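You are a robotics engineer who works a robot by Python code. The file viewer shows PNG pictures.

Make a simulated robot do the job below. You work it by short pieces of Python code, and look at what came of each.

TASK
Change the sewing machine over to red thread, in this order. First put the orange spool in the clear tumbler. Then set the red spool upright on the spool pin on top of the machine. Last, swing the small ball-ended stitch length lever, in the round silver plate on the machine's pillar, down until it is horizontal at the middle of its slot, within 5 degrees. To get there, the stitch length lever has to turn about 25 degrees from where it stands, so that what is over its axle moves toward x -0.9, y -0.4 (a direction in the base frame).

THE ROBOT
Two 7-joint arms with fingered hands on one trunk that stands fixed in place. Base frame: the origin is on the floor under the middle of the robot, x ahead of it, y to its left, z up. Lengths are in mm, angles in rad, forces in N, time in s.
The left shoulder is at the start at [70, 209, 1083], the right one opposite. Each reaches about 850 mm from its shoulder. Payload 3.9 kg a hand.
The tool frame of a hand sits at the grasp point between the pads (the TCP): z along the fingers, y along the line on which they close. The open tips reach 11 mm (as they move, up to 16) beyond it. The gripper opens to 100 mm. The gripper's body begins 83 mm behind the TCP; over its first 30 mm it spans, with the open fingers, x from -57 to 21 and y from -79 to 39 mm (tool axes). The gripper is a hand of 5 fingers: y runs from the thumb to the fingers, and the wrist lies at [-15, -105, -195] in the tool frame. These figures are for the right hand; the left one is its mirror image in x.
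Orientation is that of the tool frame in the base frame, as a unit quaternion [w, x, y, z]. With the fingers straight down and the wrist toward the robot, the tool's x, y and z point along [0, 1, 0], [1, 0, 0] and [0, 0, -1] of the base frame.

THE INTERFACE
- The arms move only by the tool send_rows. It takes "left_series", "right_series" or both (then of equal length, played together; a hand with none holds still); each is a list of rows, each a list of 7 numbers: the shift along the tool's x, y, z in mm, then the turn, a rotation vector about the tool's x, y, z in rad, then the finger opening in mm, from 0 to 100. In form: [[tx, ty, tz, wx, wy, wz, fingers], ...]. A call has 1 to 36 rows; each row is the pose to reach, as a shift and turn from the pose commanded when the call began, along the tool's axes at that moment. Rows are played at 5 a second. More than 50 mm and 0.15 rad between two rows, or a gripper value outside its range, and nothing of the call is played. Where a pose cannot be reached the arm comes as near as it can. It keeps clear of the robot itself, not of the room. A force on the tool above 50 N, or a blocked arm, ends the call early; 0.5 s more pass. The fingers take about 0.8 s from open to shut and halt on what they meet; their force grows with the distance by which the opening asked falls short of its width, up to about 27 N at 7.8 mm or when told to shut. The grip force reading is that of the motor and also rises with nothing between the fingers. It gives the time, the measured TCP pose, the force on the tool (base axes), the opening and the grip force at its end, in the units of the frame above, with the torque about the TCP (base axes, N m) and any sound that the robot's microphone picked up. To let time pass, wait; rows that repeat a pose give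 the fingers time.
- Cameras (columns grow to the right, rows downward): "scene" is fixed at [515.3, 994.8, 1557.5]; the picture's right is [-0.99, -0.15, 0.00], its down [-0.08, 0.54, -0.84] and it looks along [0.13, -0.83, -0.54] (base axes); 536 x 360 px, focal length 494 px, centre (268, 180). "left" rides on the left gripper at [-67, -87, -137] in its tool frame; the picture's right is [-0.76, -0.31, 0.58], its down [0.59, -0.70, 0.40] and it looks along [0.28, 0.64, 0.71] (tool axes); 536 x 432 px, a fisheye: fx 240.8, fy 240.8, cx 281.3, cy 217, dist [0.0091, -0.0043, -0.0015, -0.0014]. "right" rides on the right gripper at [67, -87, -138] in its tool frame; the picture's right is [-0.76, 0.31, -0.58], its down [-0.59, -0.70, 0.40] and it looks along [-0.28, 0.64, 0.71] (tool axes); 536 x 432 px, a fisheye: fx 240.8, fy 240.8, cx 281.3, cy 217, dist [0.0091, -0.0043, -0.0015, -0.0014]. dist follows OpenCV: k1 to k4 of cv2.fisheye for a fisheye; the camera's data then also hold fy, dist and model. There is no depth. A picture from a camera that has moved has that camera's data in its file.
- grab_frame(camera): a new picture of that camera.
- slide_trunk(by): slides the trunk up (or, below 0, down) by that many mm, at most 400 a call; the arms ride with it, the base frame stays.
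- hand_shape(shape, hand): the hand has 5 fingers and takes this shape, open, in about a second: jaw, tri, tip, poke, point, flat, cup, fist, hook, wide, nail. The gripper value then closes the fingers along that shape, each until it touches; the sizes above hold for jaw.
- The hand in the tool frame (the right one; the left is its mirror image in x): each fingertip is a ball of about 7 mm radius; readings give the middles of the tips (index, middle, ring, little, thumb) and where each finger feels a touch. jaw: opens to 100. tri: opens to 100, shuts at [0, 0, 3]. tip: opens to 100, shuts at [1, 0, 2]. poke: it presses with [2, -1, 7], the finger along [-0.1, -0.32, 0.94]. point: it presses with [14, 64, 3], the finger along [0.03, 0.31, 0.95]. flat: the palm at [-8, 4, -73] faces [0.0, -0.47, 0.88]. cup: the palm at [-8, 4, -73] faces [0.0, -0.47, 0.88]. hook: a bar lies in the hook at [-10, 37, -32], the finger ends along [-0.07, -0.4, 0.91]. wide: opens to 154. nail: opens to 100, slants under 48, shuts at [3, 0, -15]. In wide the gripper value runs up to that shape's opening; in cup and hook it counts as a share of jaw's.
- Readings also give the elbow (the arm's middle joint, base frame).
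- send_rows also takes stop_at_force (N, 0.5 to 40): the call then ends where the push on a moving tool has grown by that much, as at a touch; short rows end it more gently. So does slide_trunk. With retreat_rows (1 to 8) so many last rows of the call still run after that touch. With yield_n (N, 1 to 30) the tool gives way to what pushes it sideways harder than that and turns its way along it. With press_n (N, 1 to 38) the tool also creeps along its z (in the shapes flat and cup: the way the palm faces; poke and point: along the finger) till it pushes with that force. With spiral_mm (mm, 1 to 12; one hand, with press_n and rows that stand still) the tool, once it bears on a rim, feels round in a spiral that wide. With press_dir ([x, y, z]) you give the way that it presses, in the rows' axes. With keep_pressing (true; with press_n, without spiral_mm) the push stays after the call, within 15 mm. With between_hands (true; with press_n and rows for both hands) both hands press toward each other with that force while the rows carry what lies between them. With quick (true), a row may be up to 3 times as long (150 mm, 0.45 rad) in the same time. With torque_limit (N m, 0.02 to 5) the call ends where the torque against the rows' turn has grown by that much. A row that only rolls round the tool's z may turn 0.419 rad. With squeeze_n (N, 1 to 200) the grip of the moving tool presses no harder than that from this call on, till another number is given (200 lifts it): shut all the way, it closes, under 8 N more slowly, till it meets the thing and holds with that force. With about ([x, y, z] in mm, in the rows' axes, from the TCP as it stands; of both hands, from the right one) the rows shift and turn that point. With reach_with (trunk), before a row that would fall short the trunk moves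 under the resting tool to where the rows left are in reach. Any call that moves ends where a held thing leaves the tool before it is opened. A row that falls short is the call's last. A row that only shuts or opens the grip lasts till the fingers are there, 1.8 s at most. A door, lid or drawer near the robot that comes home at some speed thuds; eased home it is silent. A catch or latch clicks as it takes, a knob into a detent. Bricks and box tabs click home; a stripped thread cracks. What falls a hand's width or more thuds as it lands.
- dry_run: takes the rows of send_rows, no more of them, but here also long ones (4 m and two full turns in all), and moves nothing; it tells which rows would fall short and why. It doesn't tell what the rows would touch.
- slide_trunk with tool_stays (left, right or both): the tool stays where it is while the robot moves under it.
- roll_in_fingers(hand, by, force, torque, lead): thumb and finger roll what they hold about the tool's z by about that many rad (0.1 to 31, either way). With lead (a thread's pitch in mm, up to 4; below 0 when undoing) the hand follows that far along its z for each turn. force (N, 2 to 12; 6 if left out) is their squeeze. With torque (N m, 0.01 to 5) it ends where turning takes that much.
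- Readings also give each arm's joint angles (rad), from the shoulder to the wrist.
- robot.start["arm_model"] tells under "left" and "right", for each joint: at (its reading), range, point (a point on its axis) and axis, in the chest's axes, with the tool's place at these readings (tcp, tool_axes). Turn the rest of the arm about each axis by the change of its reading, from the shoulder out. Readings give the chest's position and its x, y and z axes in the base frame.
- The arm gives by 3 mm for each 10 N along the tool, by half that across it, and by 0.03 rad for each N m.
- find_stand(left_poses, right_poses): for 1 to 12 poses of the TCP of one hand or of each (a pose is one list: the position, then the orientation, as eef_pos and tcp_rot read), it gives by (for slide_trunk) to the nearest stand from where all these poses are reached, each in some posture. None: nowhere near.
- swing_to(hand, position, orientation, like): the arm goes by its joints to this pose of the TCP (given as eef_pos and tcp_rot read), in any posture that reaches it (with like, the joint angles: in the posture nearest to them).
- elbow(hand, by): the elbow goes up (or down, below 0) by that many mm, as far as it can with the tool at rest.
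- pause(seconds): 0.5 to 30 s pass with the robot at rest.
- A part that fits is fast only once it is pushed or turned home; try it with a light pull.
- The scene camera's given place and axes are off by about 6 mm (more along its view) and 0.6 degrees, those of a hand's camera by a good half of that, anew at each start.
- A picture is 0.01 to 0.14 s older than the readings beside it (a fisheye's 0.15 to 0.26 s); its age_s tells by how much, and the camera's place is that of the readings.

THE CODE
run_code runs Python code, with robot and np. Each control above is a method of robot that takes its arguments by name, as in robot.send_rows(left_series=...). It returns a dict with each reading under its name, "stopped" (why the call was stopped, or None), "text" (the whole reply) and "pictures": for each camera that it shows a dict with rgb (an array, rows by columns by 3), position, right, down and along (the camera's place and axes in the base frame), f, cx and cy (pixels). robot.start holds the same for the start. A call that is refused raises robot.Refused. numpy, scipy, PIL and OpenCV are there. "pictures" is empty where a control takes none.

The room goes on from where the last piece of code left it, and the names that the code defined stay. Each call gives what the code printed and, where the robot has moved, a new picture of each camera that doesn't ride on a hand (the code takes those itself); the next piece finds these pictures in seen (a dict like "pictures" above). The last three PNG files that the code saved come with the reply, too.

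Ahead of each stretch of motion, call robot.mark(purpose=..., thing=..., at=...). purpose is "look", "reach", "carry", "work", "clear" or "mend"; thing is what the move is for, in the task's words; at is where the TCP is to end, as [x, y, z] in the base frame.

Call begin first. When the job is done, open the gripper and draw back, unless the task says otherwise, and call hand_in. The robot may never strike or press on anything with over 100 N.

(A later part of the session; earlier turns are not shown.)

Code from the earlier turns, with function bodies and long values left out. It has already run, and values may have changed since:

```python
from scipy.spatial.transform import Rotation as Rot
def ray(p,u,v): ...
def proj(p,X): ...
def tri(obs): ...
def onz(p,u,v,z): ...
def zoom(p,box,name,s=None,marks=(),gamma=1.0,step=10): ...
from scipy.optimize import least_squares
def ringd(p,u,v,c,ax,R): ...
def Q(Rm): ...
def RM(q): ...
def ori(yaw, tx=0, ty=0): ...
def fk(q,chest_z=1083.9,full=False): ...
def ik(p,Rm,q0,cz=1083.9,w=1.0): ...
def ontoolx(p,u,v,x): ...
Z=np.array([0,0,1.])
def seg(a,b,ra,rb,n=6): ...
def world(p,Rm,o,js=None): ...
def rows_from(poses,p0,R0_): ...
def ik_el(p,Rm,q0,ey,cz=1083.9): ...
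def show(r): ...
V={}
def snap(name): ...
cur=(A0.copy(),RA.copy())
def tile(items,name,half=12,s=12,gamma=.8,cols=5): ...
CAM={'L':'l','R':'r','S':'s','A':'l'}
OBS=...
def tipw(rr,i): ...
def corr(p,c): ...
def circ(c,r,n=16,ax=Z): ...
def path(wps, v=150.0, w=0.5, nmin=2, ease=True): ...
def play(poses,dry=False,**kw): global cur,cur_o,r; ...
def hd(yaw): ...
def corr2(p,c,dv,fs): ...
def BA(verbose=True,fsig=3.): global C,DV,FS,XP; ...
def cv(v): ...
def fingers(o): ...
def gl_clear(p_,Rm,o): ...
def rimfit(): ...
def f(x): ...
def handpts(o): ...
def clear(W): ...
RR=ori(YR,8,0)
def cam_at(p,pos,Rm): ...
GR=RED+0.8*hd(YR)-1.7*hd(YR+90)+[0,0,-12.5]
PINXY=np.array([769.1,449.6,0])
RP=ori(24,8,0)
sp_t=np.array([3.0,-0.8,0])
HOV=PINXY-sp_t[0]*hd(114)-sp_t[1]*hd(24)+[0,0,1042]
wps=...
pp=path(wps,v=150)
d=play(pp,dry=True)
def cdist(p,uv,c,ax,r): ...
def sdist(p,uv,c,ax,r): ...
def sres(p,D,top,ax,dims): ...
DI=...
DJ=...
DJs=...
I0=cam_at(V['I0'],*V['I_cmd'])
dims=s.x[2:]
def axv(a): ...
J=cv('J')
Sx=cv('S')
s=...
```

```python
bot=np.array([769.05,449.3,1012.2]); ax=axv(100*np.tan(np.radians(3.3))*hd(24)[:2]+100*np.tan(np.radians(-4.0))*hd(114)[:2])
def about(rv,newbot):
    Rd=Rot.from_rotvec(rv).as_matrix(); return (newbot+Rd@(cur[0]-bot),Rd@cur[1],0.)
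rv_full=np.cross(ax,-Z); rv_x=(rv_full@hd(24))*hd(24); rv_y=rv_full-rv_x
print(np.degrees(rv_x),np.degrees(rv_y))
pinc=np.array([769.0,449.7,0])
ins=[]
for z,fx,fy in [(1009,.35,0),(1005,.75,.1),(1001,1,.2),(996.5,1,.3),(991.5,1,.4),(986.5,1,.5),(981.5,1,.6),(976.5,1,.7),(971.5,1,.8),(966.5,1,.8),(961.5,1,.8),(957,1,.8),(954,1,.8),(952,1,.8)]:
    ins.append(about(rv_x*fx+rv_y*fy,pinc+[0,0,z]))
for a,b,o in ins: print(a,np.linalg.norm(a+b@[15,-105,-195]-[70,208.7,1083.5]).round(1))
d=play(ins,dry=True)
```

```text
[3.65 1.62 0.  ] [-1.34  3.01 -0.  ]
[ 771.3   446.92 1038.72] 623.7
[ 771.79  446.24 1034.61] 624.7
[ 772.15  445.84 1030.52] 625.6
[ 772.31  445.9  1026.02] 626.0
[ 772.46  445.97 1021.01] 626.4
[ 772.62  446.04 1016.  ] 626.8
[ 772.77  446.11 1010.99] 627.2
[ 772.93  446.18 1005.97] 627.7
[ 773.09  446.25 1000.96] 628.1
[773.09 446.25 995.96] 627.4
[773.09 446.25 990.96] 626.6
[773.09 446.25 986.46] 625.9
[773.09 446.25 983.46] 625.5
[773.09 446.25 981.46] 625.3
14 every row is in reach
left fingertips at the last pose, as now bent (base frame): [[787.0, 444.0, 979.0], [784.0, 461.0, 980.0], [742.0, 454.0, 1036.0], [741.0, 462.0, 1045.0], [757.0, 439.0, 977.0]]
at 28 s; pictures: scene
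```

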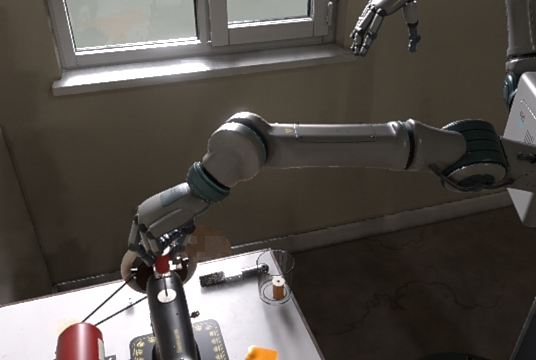

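```python
ins=[]
for z,fx in [(1009,.35),(1005,.75),(1001,1),(996.5,1),(991.5,1),(986.5,1),(981.5,1),(976.5,1),(971.5,1),(966.5,1),(961.5,1),(957.5,1),(954.5,1),(952,1)]:
    e=np.clip((999-z)/45,0,1)
    rv=(Rot.from_rotvec([0,0,np.radians(-3)*fx])*Rot.from_rotvec(rv_x*fx+rv_y*.35*e)).as_rotvec()
    ins.append(about(rv,pinc+[0,0,z]+0.8*e*hd(24)))
print([np.linalg.norm(a+b@[15,-105,-195]-[70,208.7,1083.5]).round(1) for a,b,o in ins])
robot.mark(purpose="carry",thing="red spool",at=ins[-1][0].tolist())
play(ins,stop_at_force=3)
p=snap('K'); rK=p['r']; print(p['position'])
zoom(corr2(p,C['l'],0,FS),(245,220,365,330),'b.png',9,gamma=1.0,marks=[XP['pin'],XP['seat'],XP['oil']],step=5)
ps=robot.grab_frame(camera='scene')['pictures']['scene']; V['K_s']=ps
zoom(corr(ps,C['s']),(135,245,195,315),'c.png',14,gamma=.7,marks=[XP['pin'],XP['seat']],step=5)
```

```text
[np.float64(623.6), np.float64(623.1), np.float64(622.3), np.float64(621.7), np.float64(621.4), np.float64(621.1), np.float64(620.8), np.float64(620.5), np.float64(620.3), np.float64(620.1), np.float64(620.0), np.float64(619.9), np.float64(619.9), np.float64(619.6)]
stopped stopped in row 6 (left hand): the force on the tool changed by as much as was asked; the commanded pose now lies on the row's line, as far along as the tool got
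t 29.8
left_eef_pos [771.4, 447.5, 1027.7]
left_tcp_rot [0.011, 0.566, 0.82, 0.077]
left_ft_force [0.1, 0.2, 0.6]
left_torque [0.04, 0.0, 0.01]
left_opening 18.7
left_grasp_force 7.0
left_fingertips [[-8.8, 10.4, 3.3], [9.3, 15.4, 4.7], [23.4, -19.2, -54.0], [31.5, -17.0, -62.7], [0.2, -17.5, 3.2]]
left_joint angles [2.035, 0.408, 0.328, 0.475, -0.438, -0.946, 0.457]
left_elbow [321.6, 311.3, 1180.7]
chest position [0.4, 0.1, 1083.3]
** left_touch [[-4.5, 8.7, 3.2], [6.7, 12.0, 3.4], None, None, [1.6, -11.5, 2.6]]
** left joints allow a turn about the tool's z of [0.175, -0.349]
** stopped in row 6 (left hand) the force on the tool changed by as much as was asked; the commanded pose now lies on the row's line, as far along as the tool got
cmd [ 771.4  447.5 1027.7] rot err [0. 0. 0.]
[ 701.8  337.9 1147.2]
b.png box (245, 220, 365, 330) scale 9
c.png box (135, 245, 195, 315) scale 14
at 30 s; pictures: scene, a.png, b.png, c.png
```

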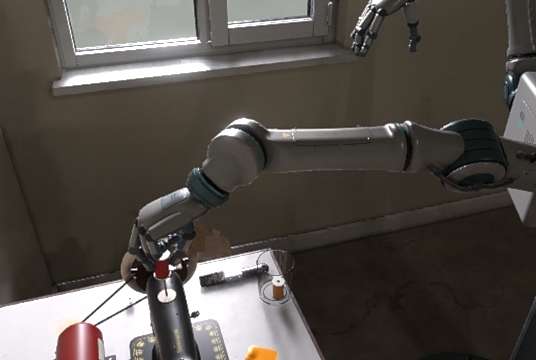

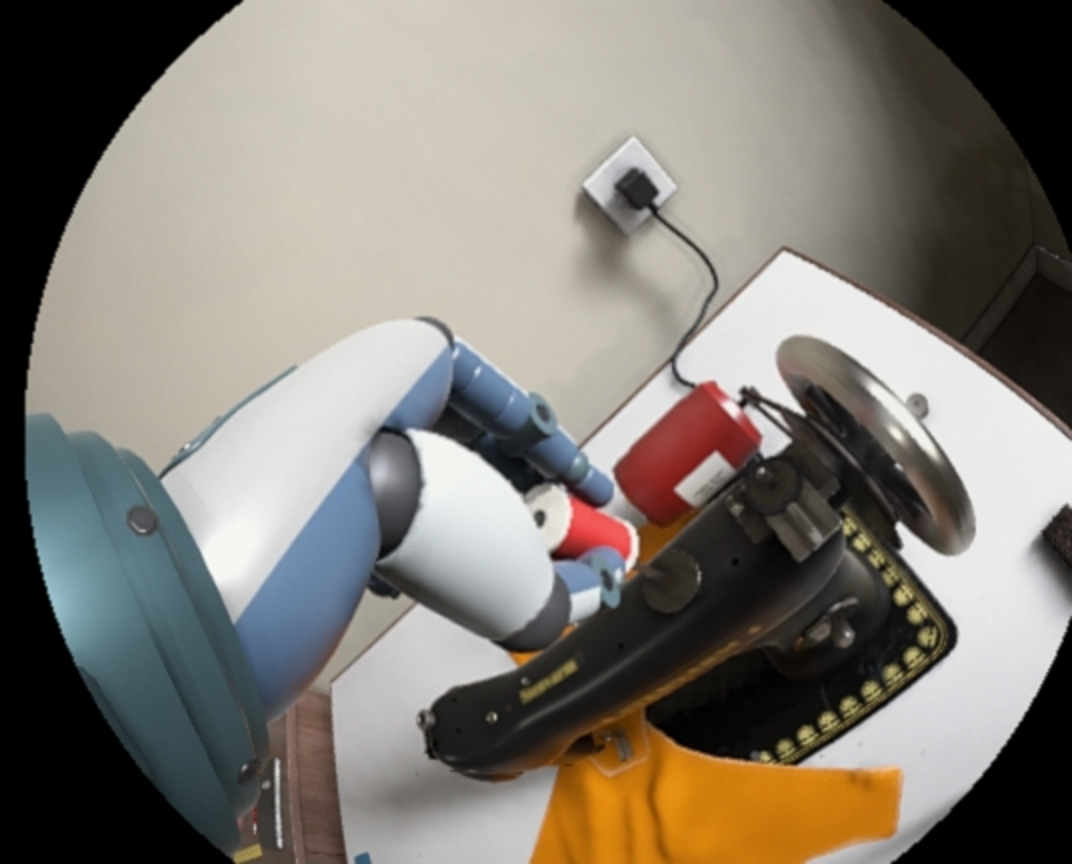

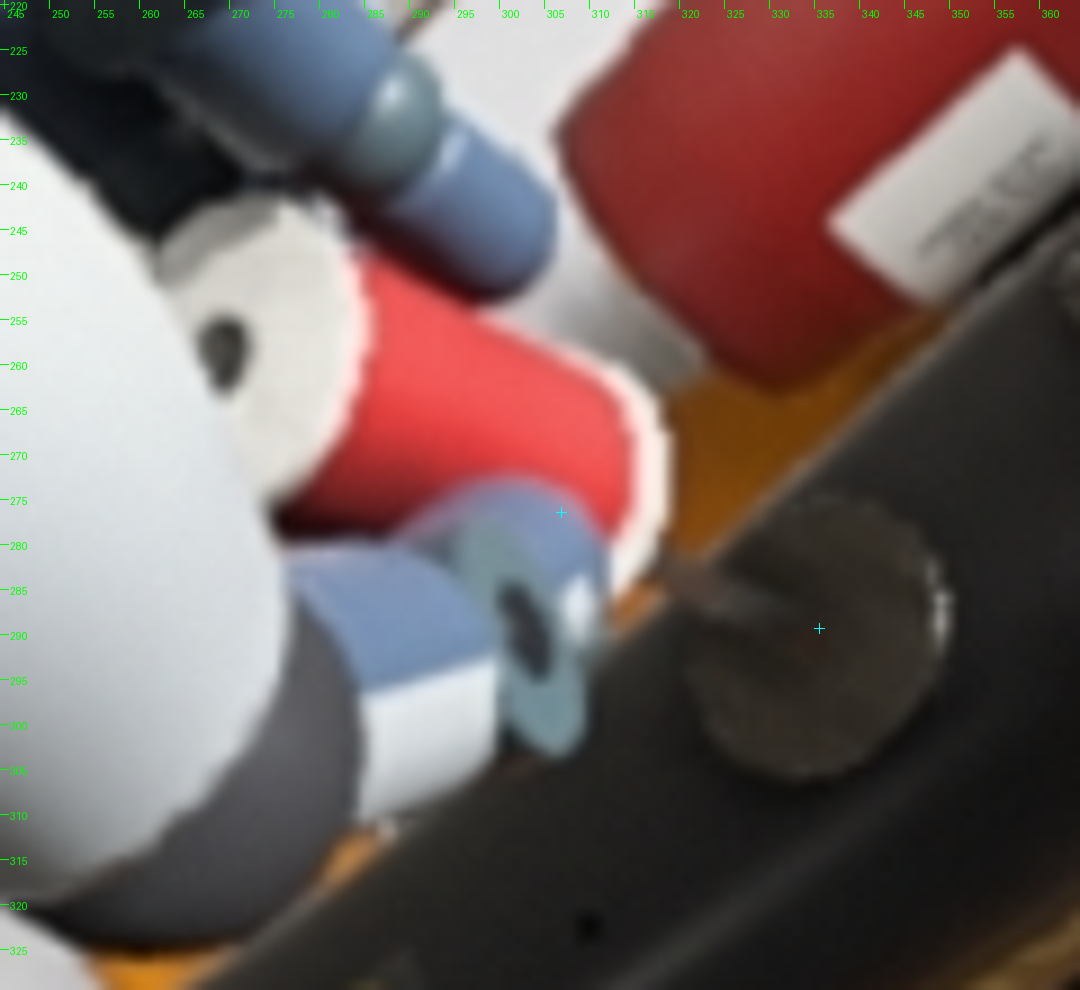

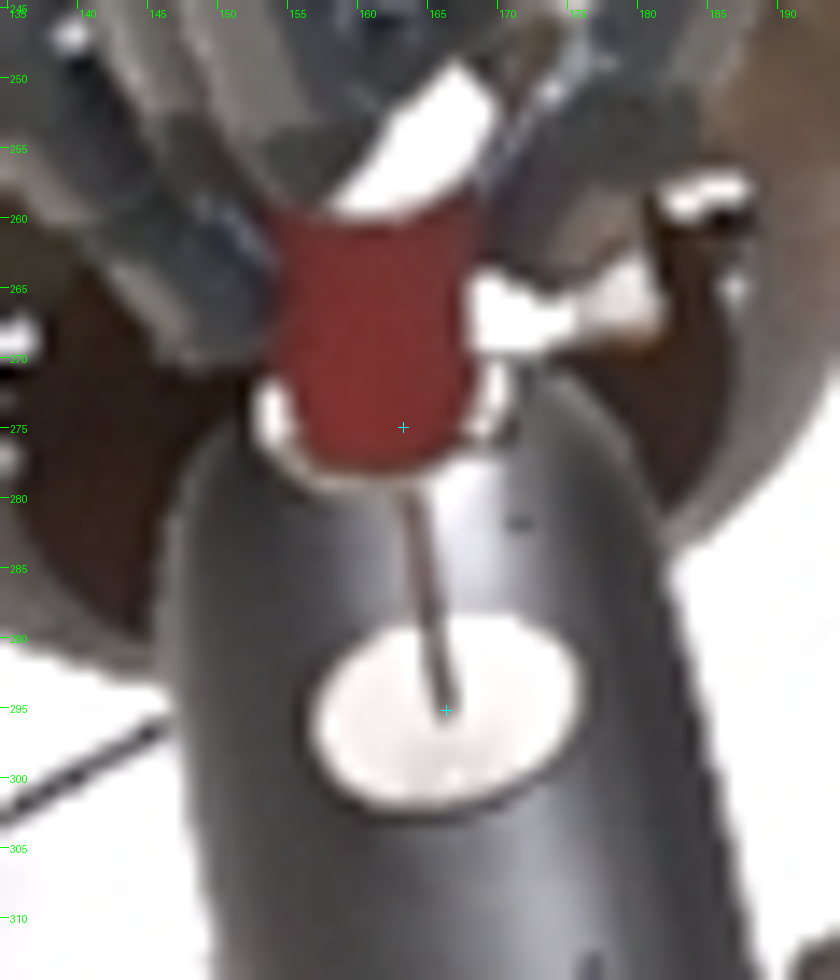

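```python
CAM['K']='l'
K=cv('K')
tile([(K,XP[n],n) for n in ['c2','sock','thimble','cloth','oil','ball']]+[(K,XP['seat'],'seat')],'a.png',half=17,s=10,cols=4)
zoom(V['K'],(255,232,327,298),'b.png',14,gamma=1.2,step=5)
zoom(V['K_s'],(147,250,179,302),'c.png',19,gamma=.9,step=5)
```

```text
b.png box (255, 232, 327, 298) scale 14
c.png box (147, 250, 179, 302) scale 19
at 30 s; pictures: a.png, b.png, c.png
```

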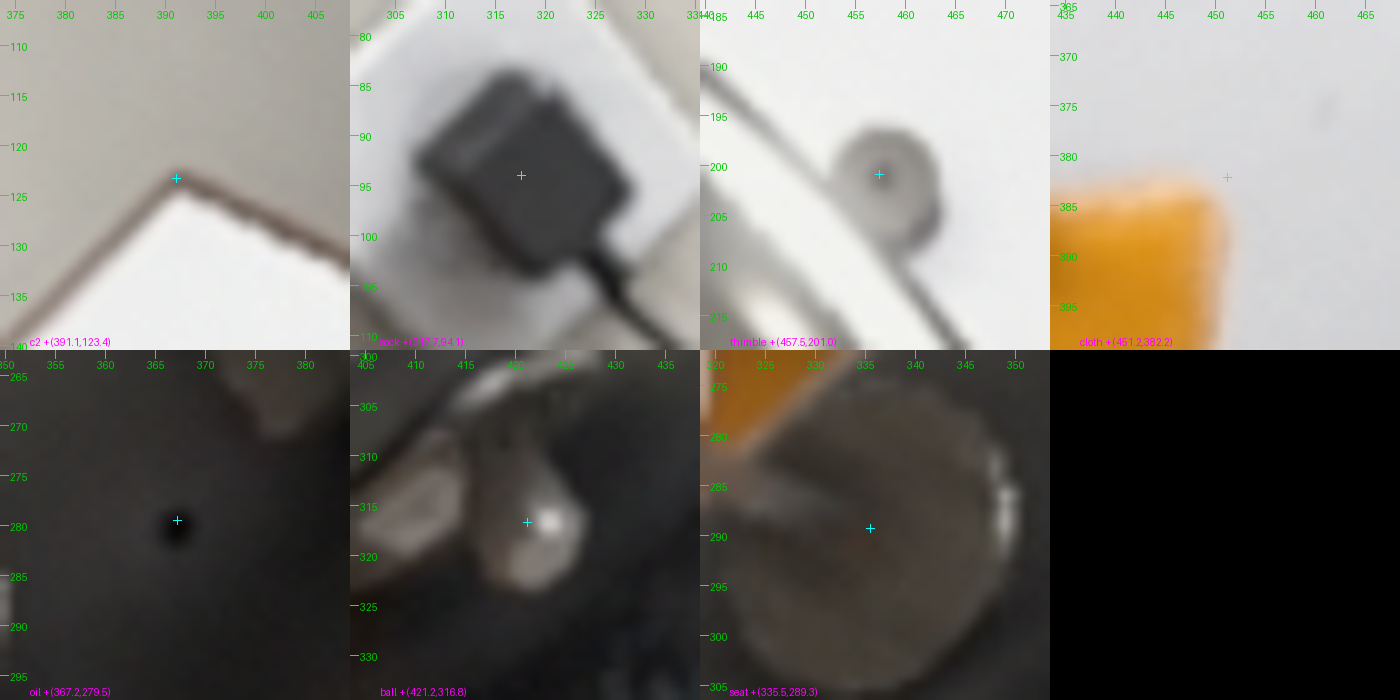

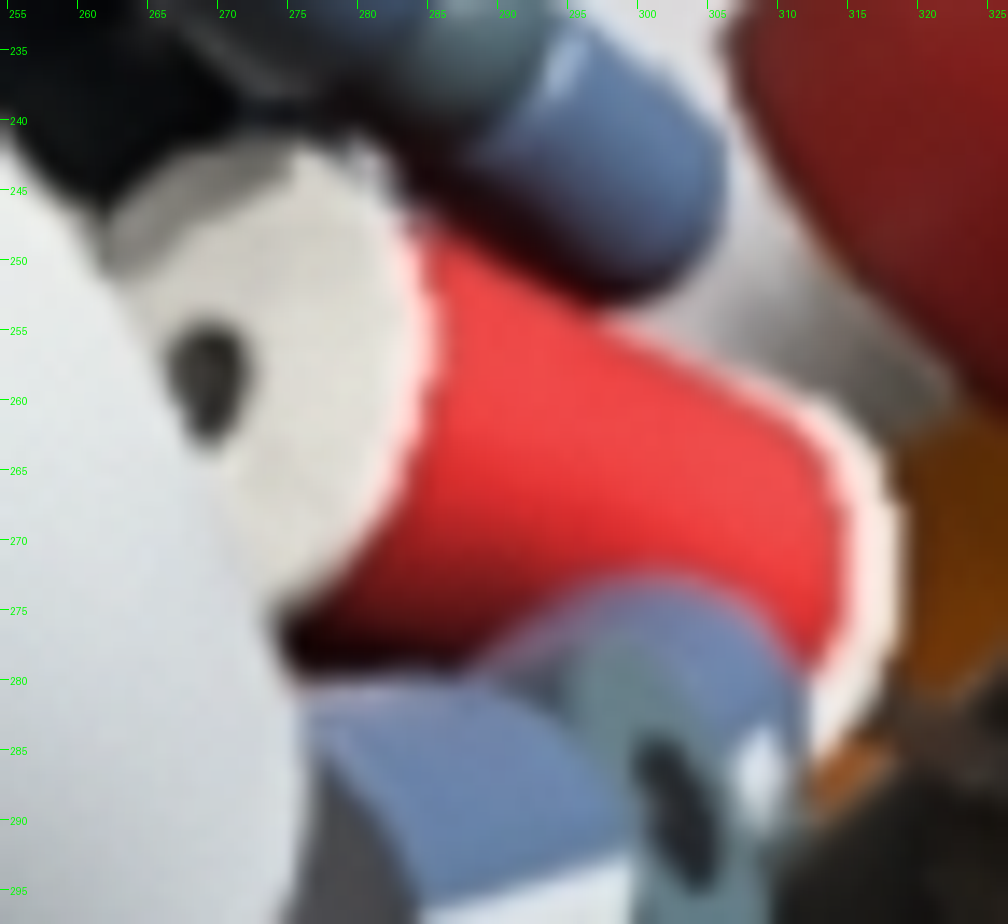

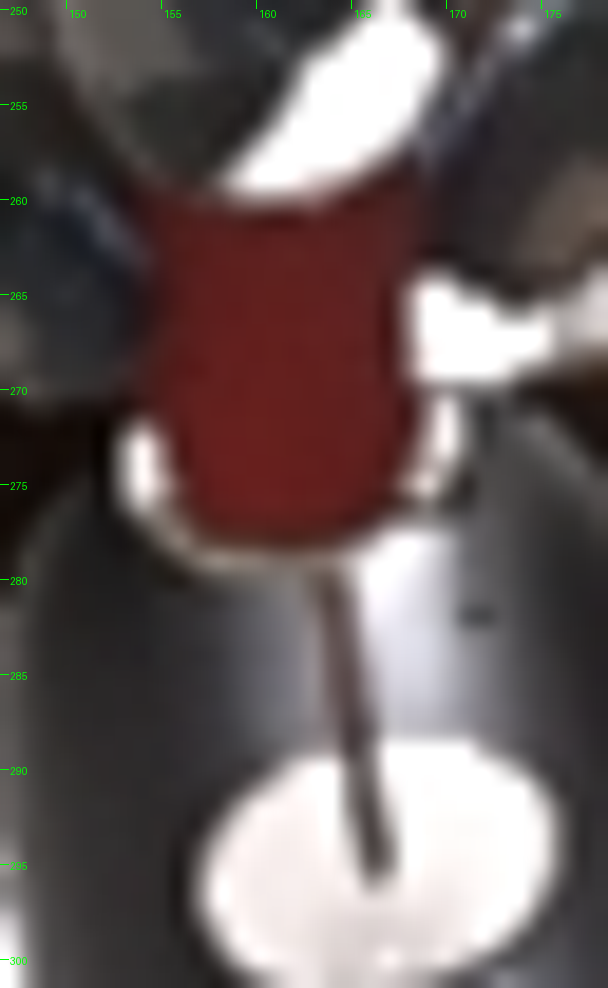

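```python
for n,o in {'c2':(391.4,123.3,.6),'sock':(317.8,94.1,.5),'thimble':(457.7,201.1,.4),'oil':(367.1,280.3,.3),'ball':(421.7,317.8,.8),'seat':(335.2,290.2,.5)}.items(): OBS[n].append(('K',)+o)
BA(False); print(DV['K'],XP['pin'],XP['seat'])
DK={'hole':(269.0,258.9),'top':[(263.8,244.8),(268.1,242.1),(273.1,241.2)],'fl':[(284.3,249),(285.8,255.1),(284.9,262.2),(282.2,268.3),(278.2,273.2)],'bb':[(312.2,262.4),(314.8,267.2),(315.1,272.9),(313.5,278.6)],'bo':[(316.3,262.6),(319.0,267.9),(318.9,275.8),(317.2,281.5),(313.9,286.1)],'sil':[(300.2,255.5),(306.6,258.7)]}
DKs={'bo':[(152.6,274),(170.9,272),(158,279.6)],'bb':[(161.5,278.2),(155.2,274),(168.8,272),(166,277)],'fl':[(160.5,260.3),(165,259.6),(169.9,252.5)]}
K=cv('K'); Sx=cv('S')
for ws_ in (0,1,2):
    s=least_squares(lambda x:np.r_[sres(K,DK,x[:3],axv(x[3:]),dims),ws_*np.array(sres(Sx,DKs,x[:3],axv(x[3:]),dims))],[769,449,1042,.1,.1])
    top,ax=s.x[:3],axv(s.x[3:]); bot=top+ax*dims[3]
    print(ws_,'top',top,'bot',bot,'lean along/across',np.degrees(ax@hd(21)),np.degrees(ax@hd(111)),'\n',np.array(sres(Sx,DKs,top,ax,dims)))
print('bottom centre ray at pin height',onz(Sx,161.75,273.3,1000),onz(Sx,161.75,273.3,1002))
print(rK['left_eef_pos'],fk(np.array(rK['left_joint angles']),rK['chest position'][2])[0],[a for a,b,o in ins[2:4]])
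print(Rot.from_matrix(RM(rK['left_tcp_rot'])@ins[3][1].T).as_rotvec()*1000)
```

```text
[ 0.19 -0.37  0.31  0.15 -0.37 -0.13] [768.92 449.83 998.67] [768.97 449.96 953.67]
0 top [ 768.97  449.68 1042.05] bot [771.15 450.47 999.56] lean along/across 3.125446067871927 -0.05401720384527898 
 [-0.99 -0.35  1.64 -0.49 -0.96 -0.09 -0.31  0.86  1.14 -0.69]
1 top [ 768.15  448.69 1043.18] bot [ 770.68  449.77 1000.71] lean along/across 3.704267091593119 0.14597322665412718 
 [-0.13  0.18  0.78  0.29 -0.56 -0.58  0.2   0.99  0.58  0.18]
2 top [ 767.91  448.6  1043.27] bot [ 770.77  449.76 1000.83] lean along/across 4.14501660378554 0.07883560261944082 
 [-0.08  0.16  0.64  0.35 -0.58 -0.54  0.25  0.91  0.62  0.24]
bottom centre ray at pin height [ 772.04  447.7  1000.  ] [ 771.11  449.65 1002.  ]
[771.4, 447.5, 1027.7] [ 771.52  445.9  1027.36] [array([ 771.63,  445.55, 1030.54]), array([ 771.7 ,  445.58, 1026.04])]
[ 0.07 -1.23  0.79]
at 30 s; pictures: none, as the robot has not moved
```

```python
cur=(np.array([771.67,445.57,1027.7]),ins[3][1].copy())
bot=np.array([770.95,449.9,1000.5]); pinc=np.array([768.9,449.85,0])
rv_y=np.radians(3.6)*hd(111)
ins2=[]
for z in [1001.3,999.8,997,993,988,983,978,973,968,963,958.5,955,952.3]:
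    e=np.clip((997-z)/44,0,1)
    ins2.append(about(rv_y*.4*e,pinc+[0,0,z]+0.8*e*hd(21)))
print([np.linalg.norm(a+b@[15,-105,-195]-[70,208.7,1083.5]).round(1) for a,b,o in ins2], (Rot.from_rotvec(rv_y).as_matrix()@ax))
robot.mark(purpose="mend",thing="red spool",at=ins2[-1][0].tolist())
play(ins2,stop_at_force=3.5)
p=snap('M'); rM=p['r']; print(p['position'])
zoom(corr2(p,C['l'],0,FS),(245,220,365,330),'b.png',9,gamma=1.0,marks=[XP['pin'],XP['seat'],XP['oil']],step=5)
ps=robot.grab_frame(camera='scene')['pictures']['scene']; V['M_s']=ps
zoom(corr(ps,C['s']),(135,245,195,315),'c.png',14,gamma=.7,marks=[XP['pin'],XP['seat']],step=5)
```

```text
[np.float64(620.3), np.float64(620.0), np.float64(619.4), np.float64(619.3), np.float64(619.1), np.float64(618.9), np.float64(618.8), np.float64(618.8), np.float64(618.7), np.float64(618.7), np.float64(618.7), np.float64(618.8), np.float64(618.7)] [ 0.01  0.   -1.  ]
stopped stopped in row 13 (left hand): the force on the tool changed by as much as was asked; the commanded pose now lies on the row's line, as far along as the tool got
t 33.3
left_eef_pos [769.1, 444.6, 982.2]
left_tcp_rot [0.002, 0.566, 0.821, 0.068]
left_ft_force [1.7, 0.7, 2.6]
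left_torque [0.04, 0.06, -0.01]
left_opening 14.5
left_grasp_force 7.4
left_fingertips [[-8.8, 10.4, 3.3], [8.8, 17.3, 3.5], [23.4, -19.2, -54.0], [31.5, -17.0, -62.7], [0.2, -17.5, 3.2]]
left_joint angles [2.007, 0.419, 0.293, 0.55, -0.457, -0.859, 0.466]
left_elbow [322.9, 314.9, 1169.3]
chest position [0.5, 0.2, 1083.4]
** left_touch [[-3.8, 9.4, 3.2], [7.0, 12.4, 3.7], None, None, [1.7, -12.5, 4.2]]
** left joints allow a turn about the tool's z of [0.175, -0.349]
** stopped in row 13 (left hand) the force on the tool changed by as much as was asked; the commanded pose now lies on the row's line, as far along as the tool got
cmd [769.1 444.6 982.2] rot err [0. 0. 0.]
[ 703.6  339.1 1102.3]
b.png box (245, 220, 365, 330) scale 9
c.png box (135, 245, 195, 315) scale 14
at 33 s; pictures: scene, a.png, b.png, c.png
```

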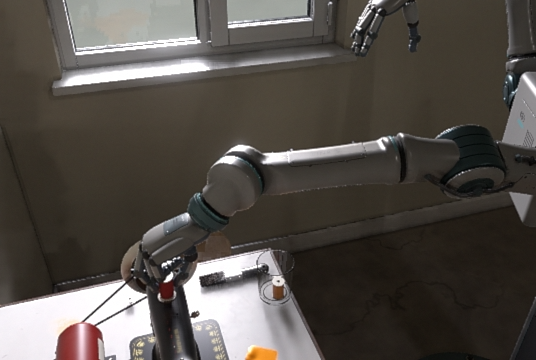

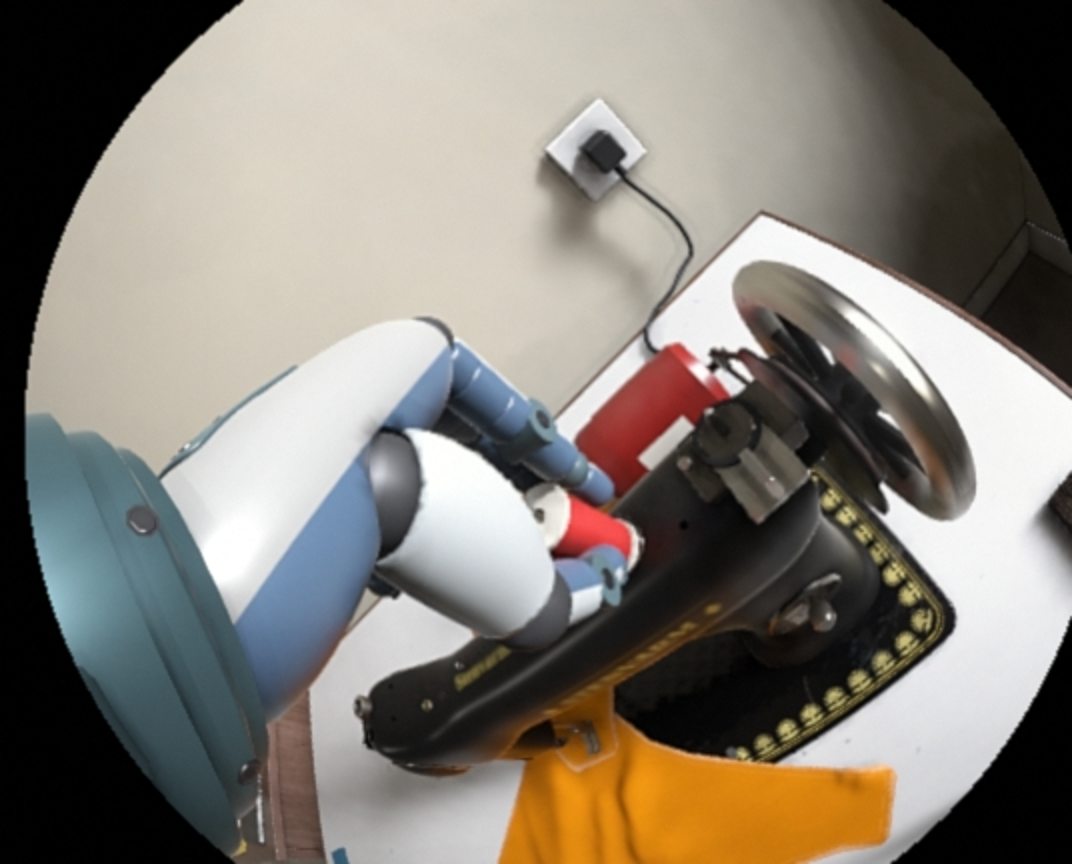

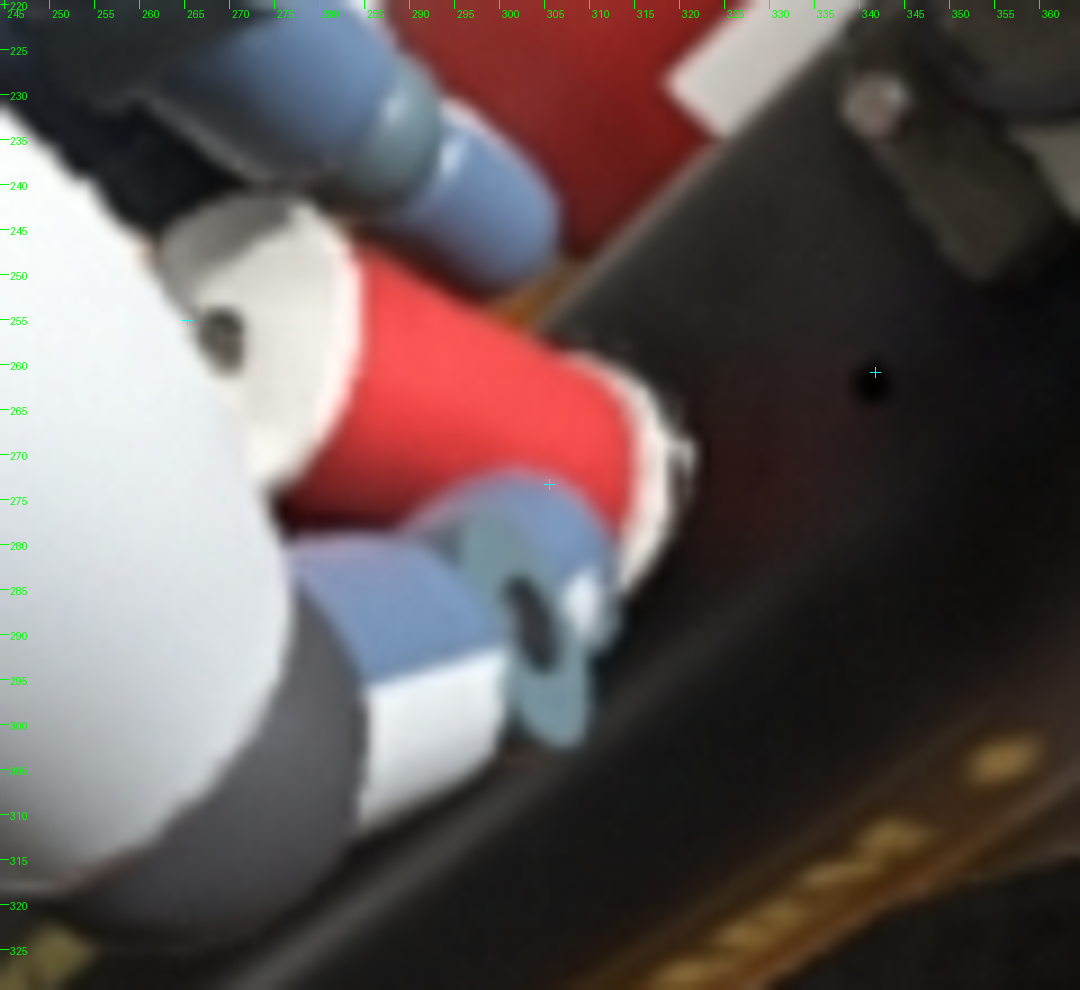

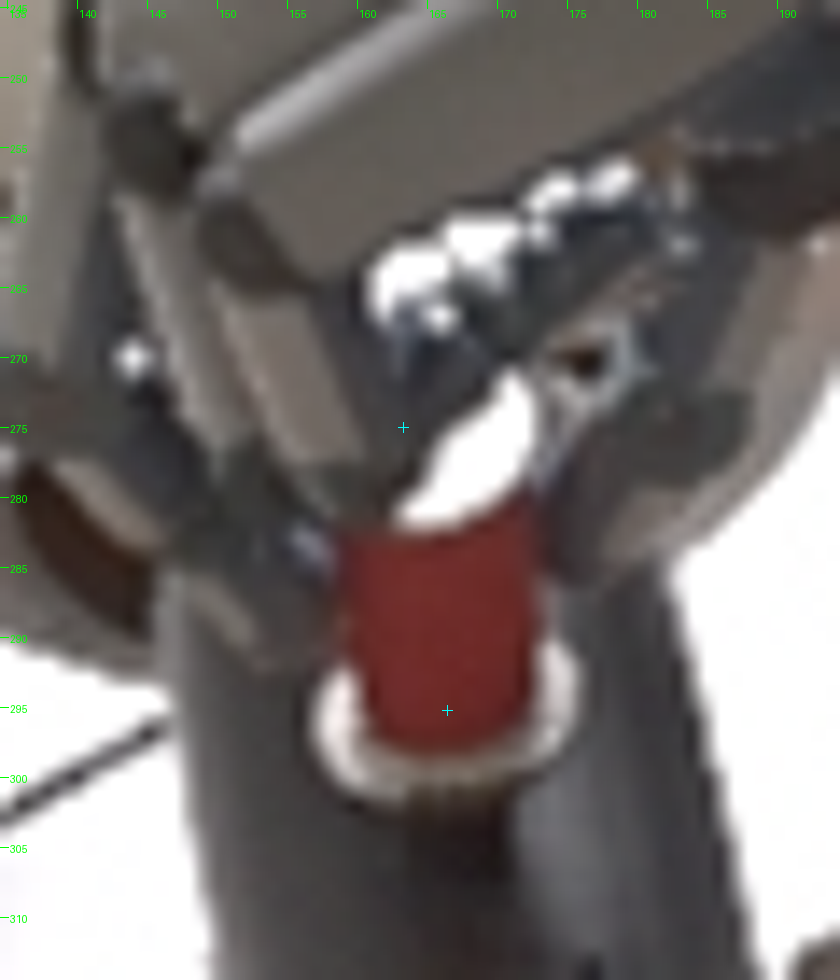

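```python
zoom(V['M'],(375,278,430,328),'a.png',18,gamma=.55,step=5)
zoom(V['C'],(378,298,433,348),'b.png',18,gamma=.55,step=5)
tile([(cv('R'),XP['ball'],'R'),(cv('L'),XP['ball'],'L'),(cv('S'),XP['ball'],'S'),(cv('A'),XP['ball'],'A')],'c.png',half=13,s=17,gamma=.6,cols=2)
```

```text
a.png box (375, 278, 430, 328) scale 18
b.png box (378, 298, 433, 348) scale 18
at 33 s; pictures: a.png, b.png, c.png
```

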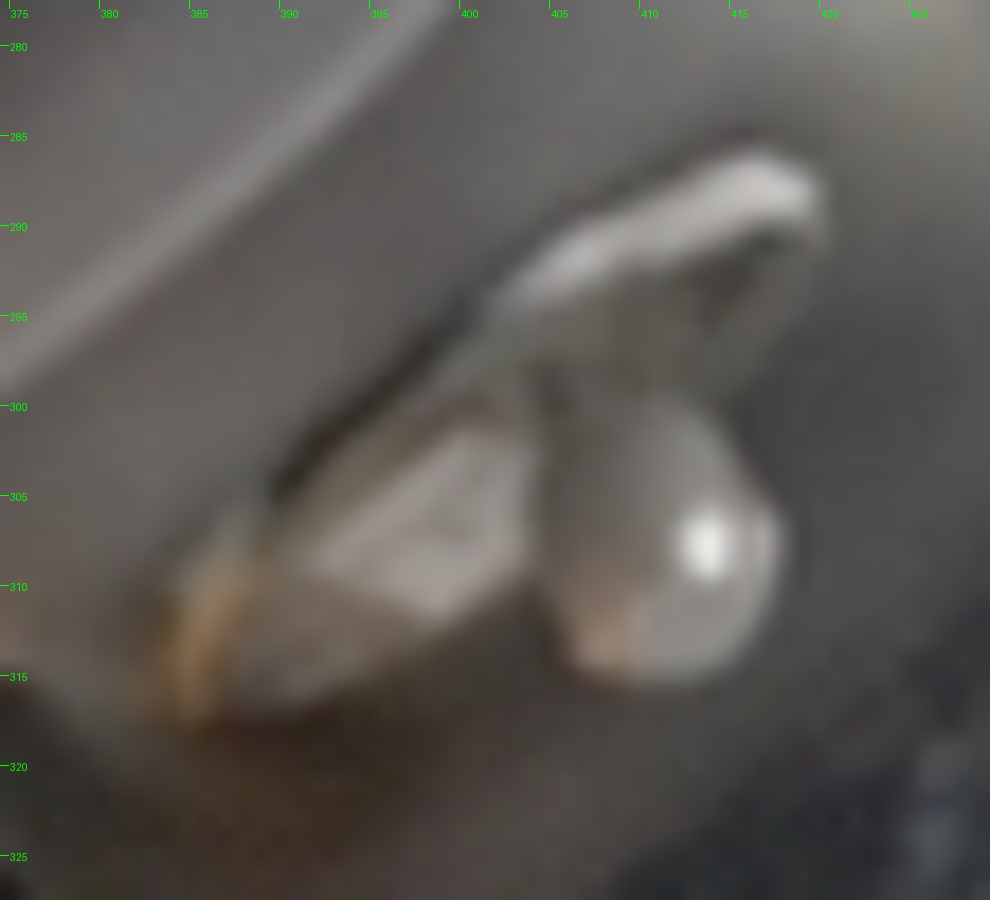

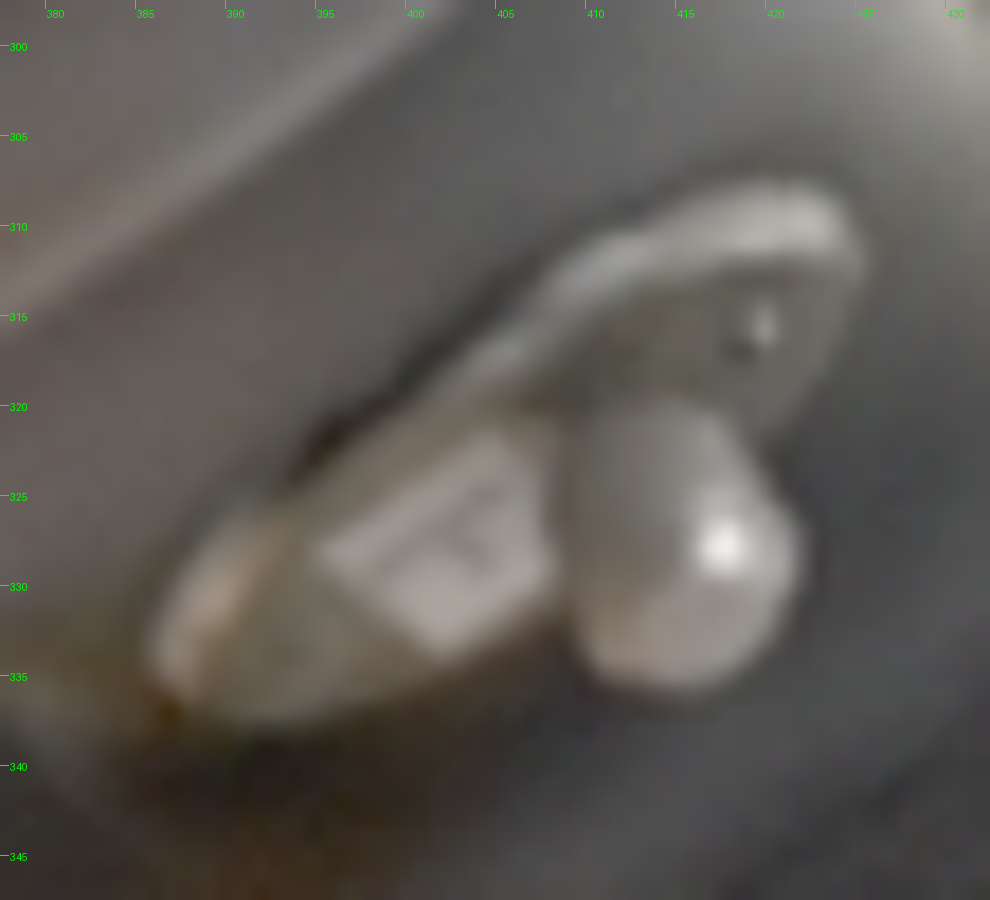

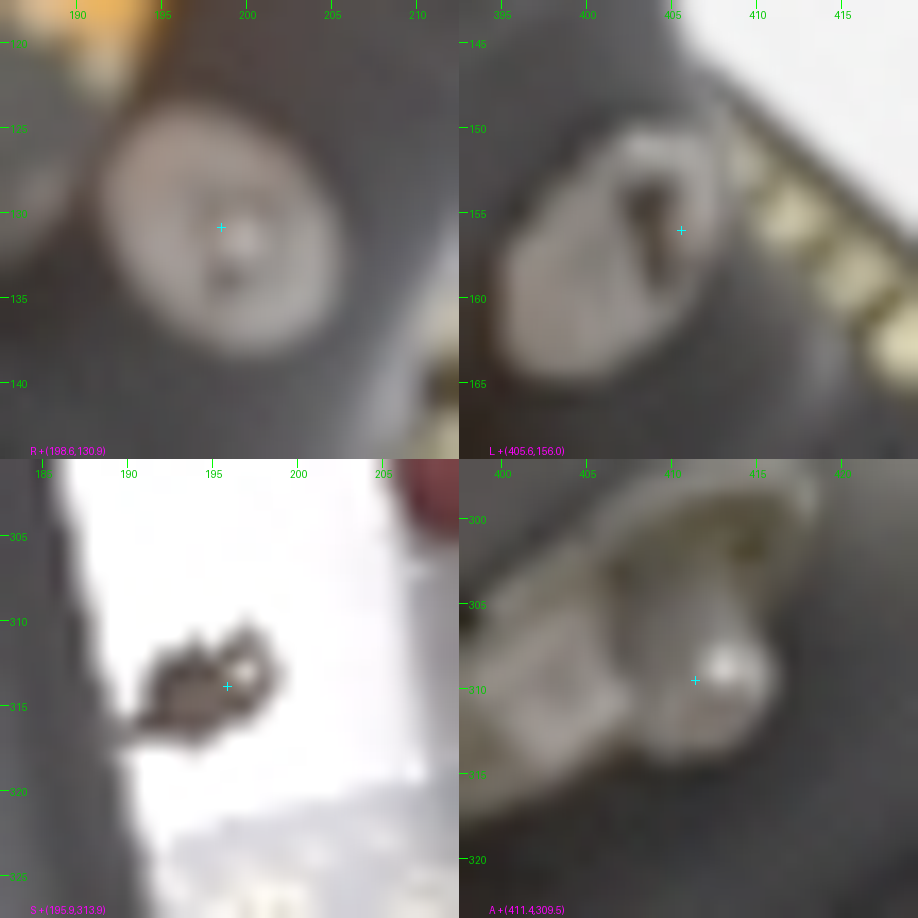

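```python
uh=hd(26.5); vh=hd(116.5)
pc={'C':[(425,312.5),(423.6,316.9),(420.8,321.1),(408.1,331.4),(401.9,334.6),(396.9,336.7),(392.5,337.6),(388.9,335.8),(390.6,330.3),(408.6,316.7),(413.6,313.1),(420.8,311.5)],
'R':[(191.5,128.7),(205.8,132.5),(204.3,137.2),(200.2,138.6),(194.3,135.4)],'L':[(394.7,160.7),(399,165),(404.3,162.2),(407.9,155.4)]}
Wc={v:cv(v) for v in pc}
s=least_squares(lambda x:[cdist(Wc[v],uv,x[:3],hd(x[4]),x[3]) for v in pc for uv in pc[v]],[758,400,843,21,26.5]); print(s.x,s.fun)
PL=s.x[:3]; uvz=lambda X_:np.array([X_@uh,X_@vh,X_[2]])
print('plate uvz',uvz(PL),'ball',uvz(XP['ball']),'pin',uvz(XP['pin']),'oil',uvz(XP['oil']))
b,e=tri([(cv('S'),197,313.1),(cv('C'),416.2,330),(cv('A'),412.3,310.2)]); print('end ball',uvz(b),e)
b2,e=tri([(cv('S'),193.7,314.4),(cv('C'),414.3,326.3),(cv('A'),410.3,306.5)]); print('barrel',uvz(b2),e)
print('table heading',np.degrees(np.arctan2(*(XP['c2']-XP['c1'])[[1,0]])))
```

```text
[755.61 405.54 830.61  23.63  26.37] [-0.36 -0.48 -0.14 -0.07 -0.13  0.07  0.17 -0.17  0.07 -0.83  0.04 -0.67
  0.09  1.84  1.52  0.71 -0.06  0.75 -0.23 -0.19 -0.2 ]
plate uvz [857.18  25.78 830.61] ball [841.18  19.83 850.5 ] pin [888.85  59.48 998.67] oil [876.87  29.69 952.  ]
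end ball [839.28  19.39 851.47] [array([-0.2, -0. ]), array([0.3, 0.4]), array([-0.1, -0.1])]
barrel [845.49  19.07 849.99] [array([-0.2, -0.1]), array([-0.3, -0.6]), array([0.2, 0.7])]
table heading 26.35299616285012
at 33 s; pictures: none, as the robot has not moved
```

```python
def W_(u,v,z): return u*uh+v*vh+z*Z
cur=(np.array([*ins2[-1][0][:2],982.0]),ins2[-1][1].copy()); print(cur[0])
RL=ori(24,24,0); TIP=np.array([-14,64,3.])
g=cur[0].copy(); Rg=cur[1].copy()
CL=np.array([698,412,1018.])
robot.mark(purpose="clear",thing="red spool",at=CL.tolist())
cur_o=40.
pp=[(g,Rg,30.),(g+[0,0,1],Rg,42.)]+path([(g+[0,0,20],Rg,44),(g+[-8,-3,40],ori(22,10),44),(g+[-40,-18,46],ori(23,14),44),(CL,ori(24,17),44)],v=110)
for a,b_,o in pp: print(a,o)
PREL=W_(825,19.4,872)-RL@TIP
d=play(pp+[(PREL+[-15,-7,60],RL,44),(PREL,RL,44),(W_(840,19.4,840)-RL@TIP,RL,44)],dry=True)
if 'every row' in d['text']:
    play(pp)
    p=snap('N'); rN=p['r']
    zoom(corr2(p,C['l'],0,FS),(260,190,400,310),'b.png',8,gamma=1.0,marks=[XP['pin'],XP['seat']]+circ(XP['orange'],13.2),step=5)
    ps=robot.grab_frame(camera='scene')['pictures']['scene']; V['N_s']=ps
    zoom(corr(ps,C['s']),(140,260,210,325),'c.png',14,gamma=.8,marks=[XP['pin'],XP['seat']],step=5)
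```

```text
[771.01 446.05 982.  ]
[771.01 446.05 982.  ] 30.0
[771.01 446.05 983.  ] 42.0
[771.01 446.05 992.65] 42.83994307390199
[ 769.83  445.63 1009.48] 44.0
[ 759.7   441.65 1023.53] 44.0
[ 739.73  432.24 1027.55] 44.0
[ 721.3   423.39 1027.06] 44.0
[ 706.97  416.42 1022.51] 44.0
[ 698.  412. 1018.] 44.0
12 every row is in reach
left fingertips at the last pose, as now bent (base frame): [[697.0, 377.0, 818.0], [695.0, 396.0, 819.0], [636.0, 385.0, 858.0], [632.0, 393.0, 867.0], [670.0, 375.0, 806.0]]
stopped None
t 36.2
left_eef_pos [699.3, 413.0, 1017.8]
left_tcp_rot [0.08, 0.539, 0.829, 0.123]
left_ft_force [0.0, 1.0, -0.2]
left_torque [0.0, 0.01, 0.0]
left_opening 43.6
left_grasp_force 0.1
left_fingertips [[-8.2, 29.1, 4.3], [8.7, 29.3, 4.1], [23.8, -15.4, -40.5], [33.0, -15.2, -49.6], [0.3, -29.9, 2.5]]
left_joint angles [2.566, 0.236, -0.199, 1.438, -0.74, -0.241, 0.853]
left_elbow [244.5, 281.7, 1298.1]
chest position [0.5, 0.1, 1083.4]
** left joints allow a turn about the tool's z of [1.396, -1.571]
cmd [ 698.  412. 1018.] rot err [-0.89  1.88 -1.09]
b.png box (260, 190, 400, 310) scale 8
c.png box (140, 260, 210, 325) scale 14
at 36 s; pictures: scene, a.png, b.png, c.png
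```

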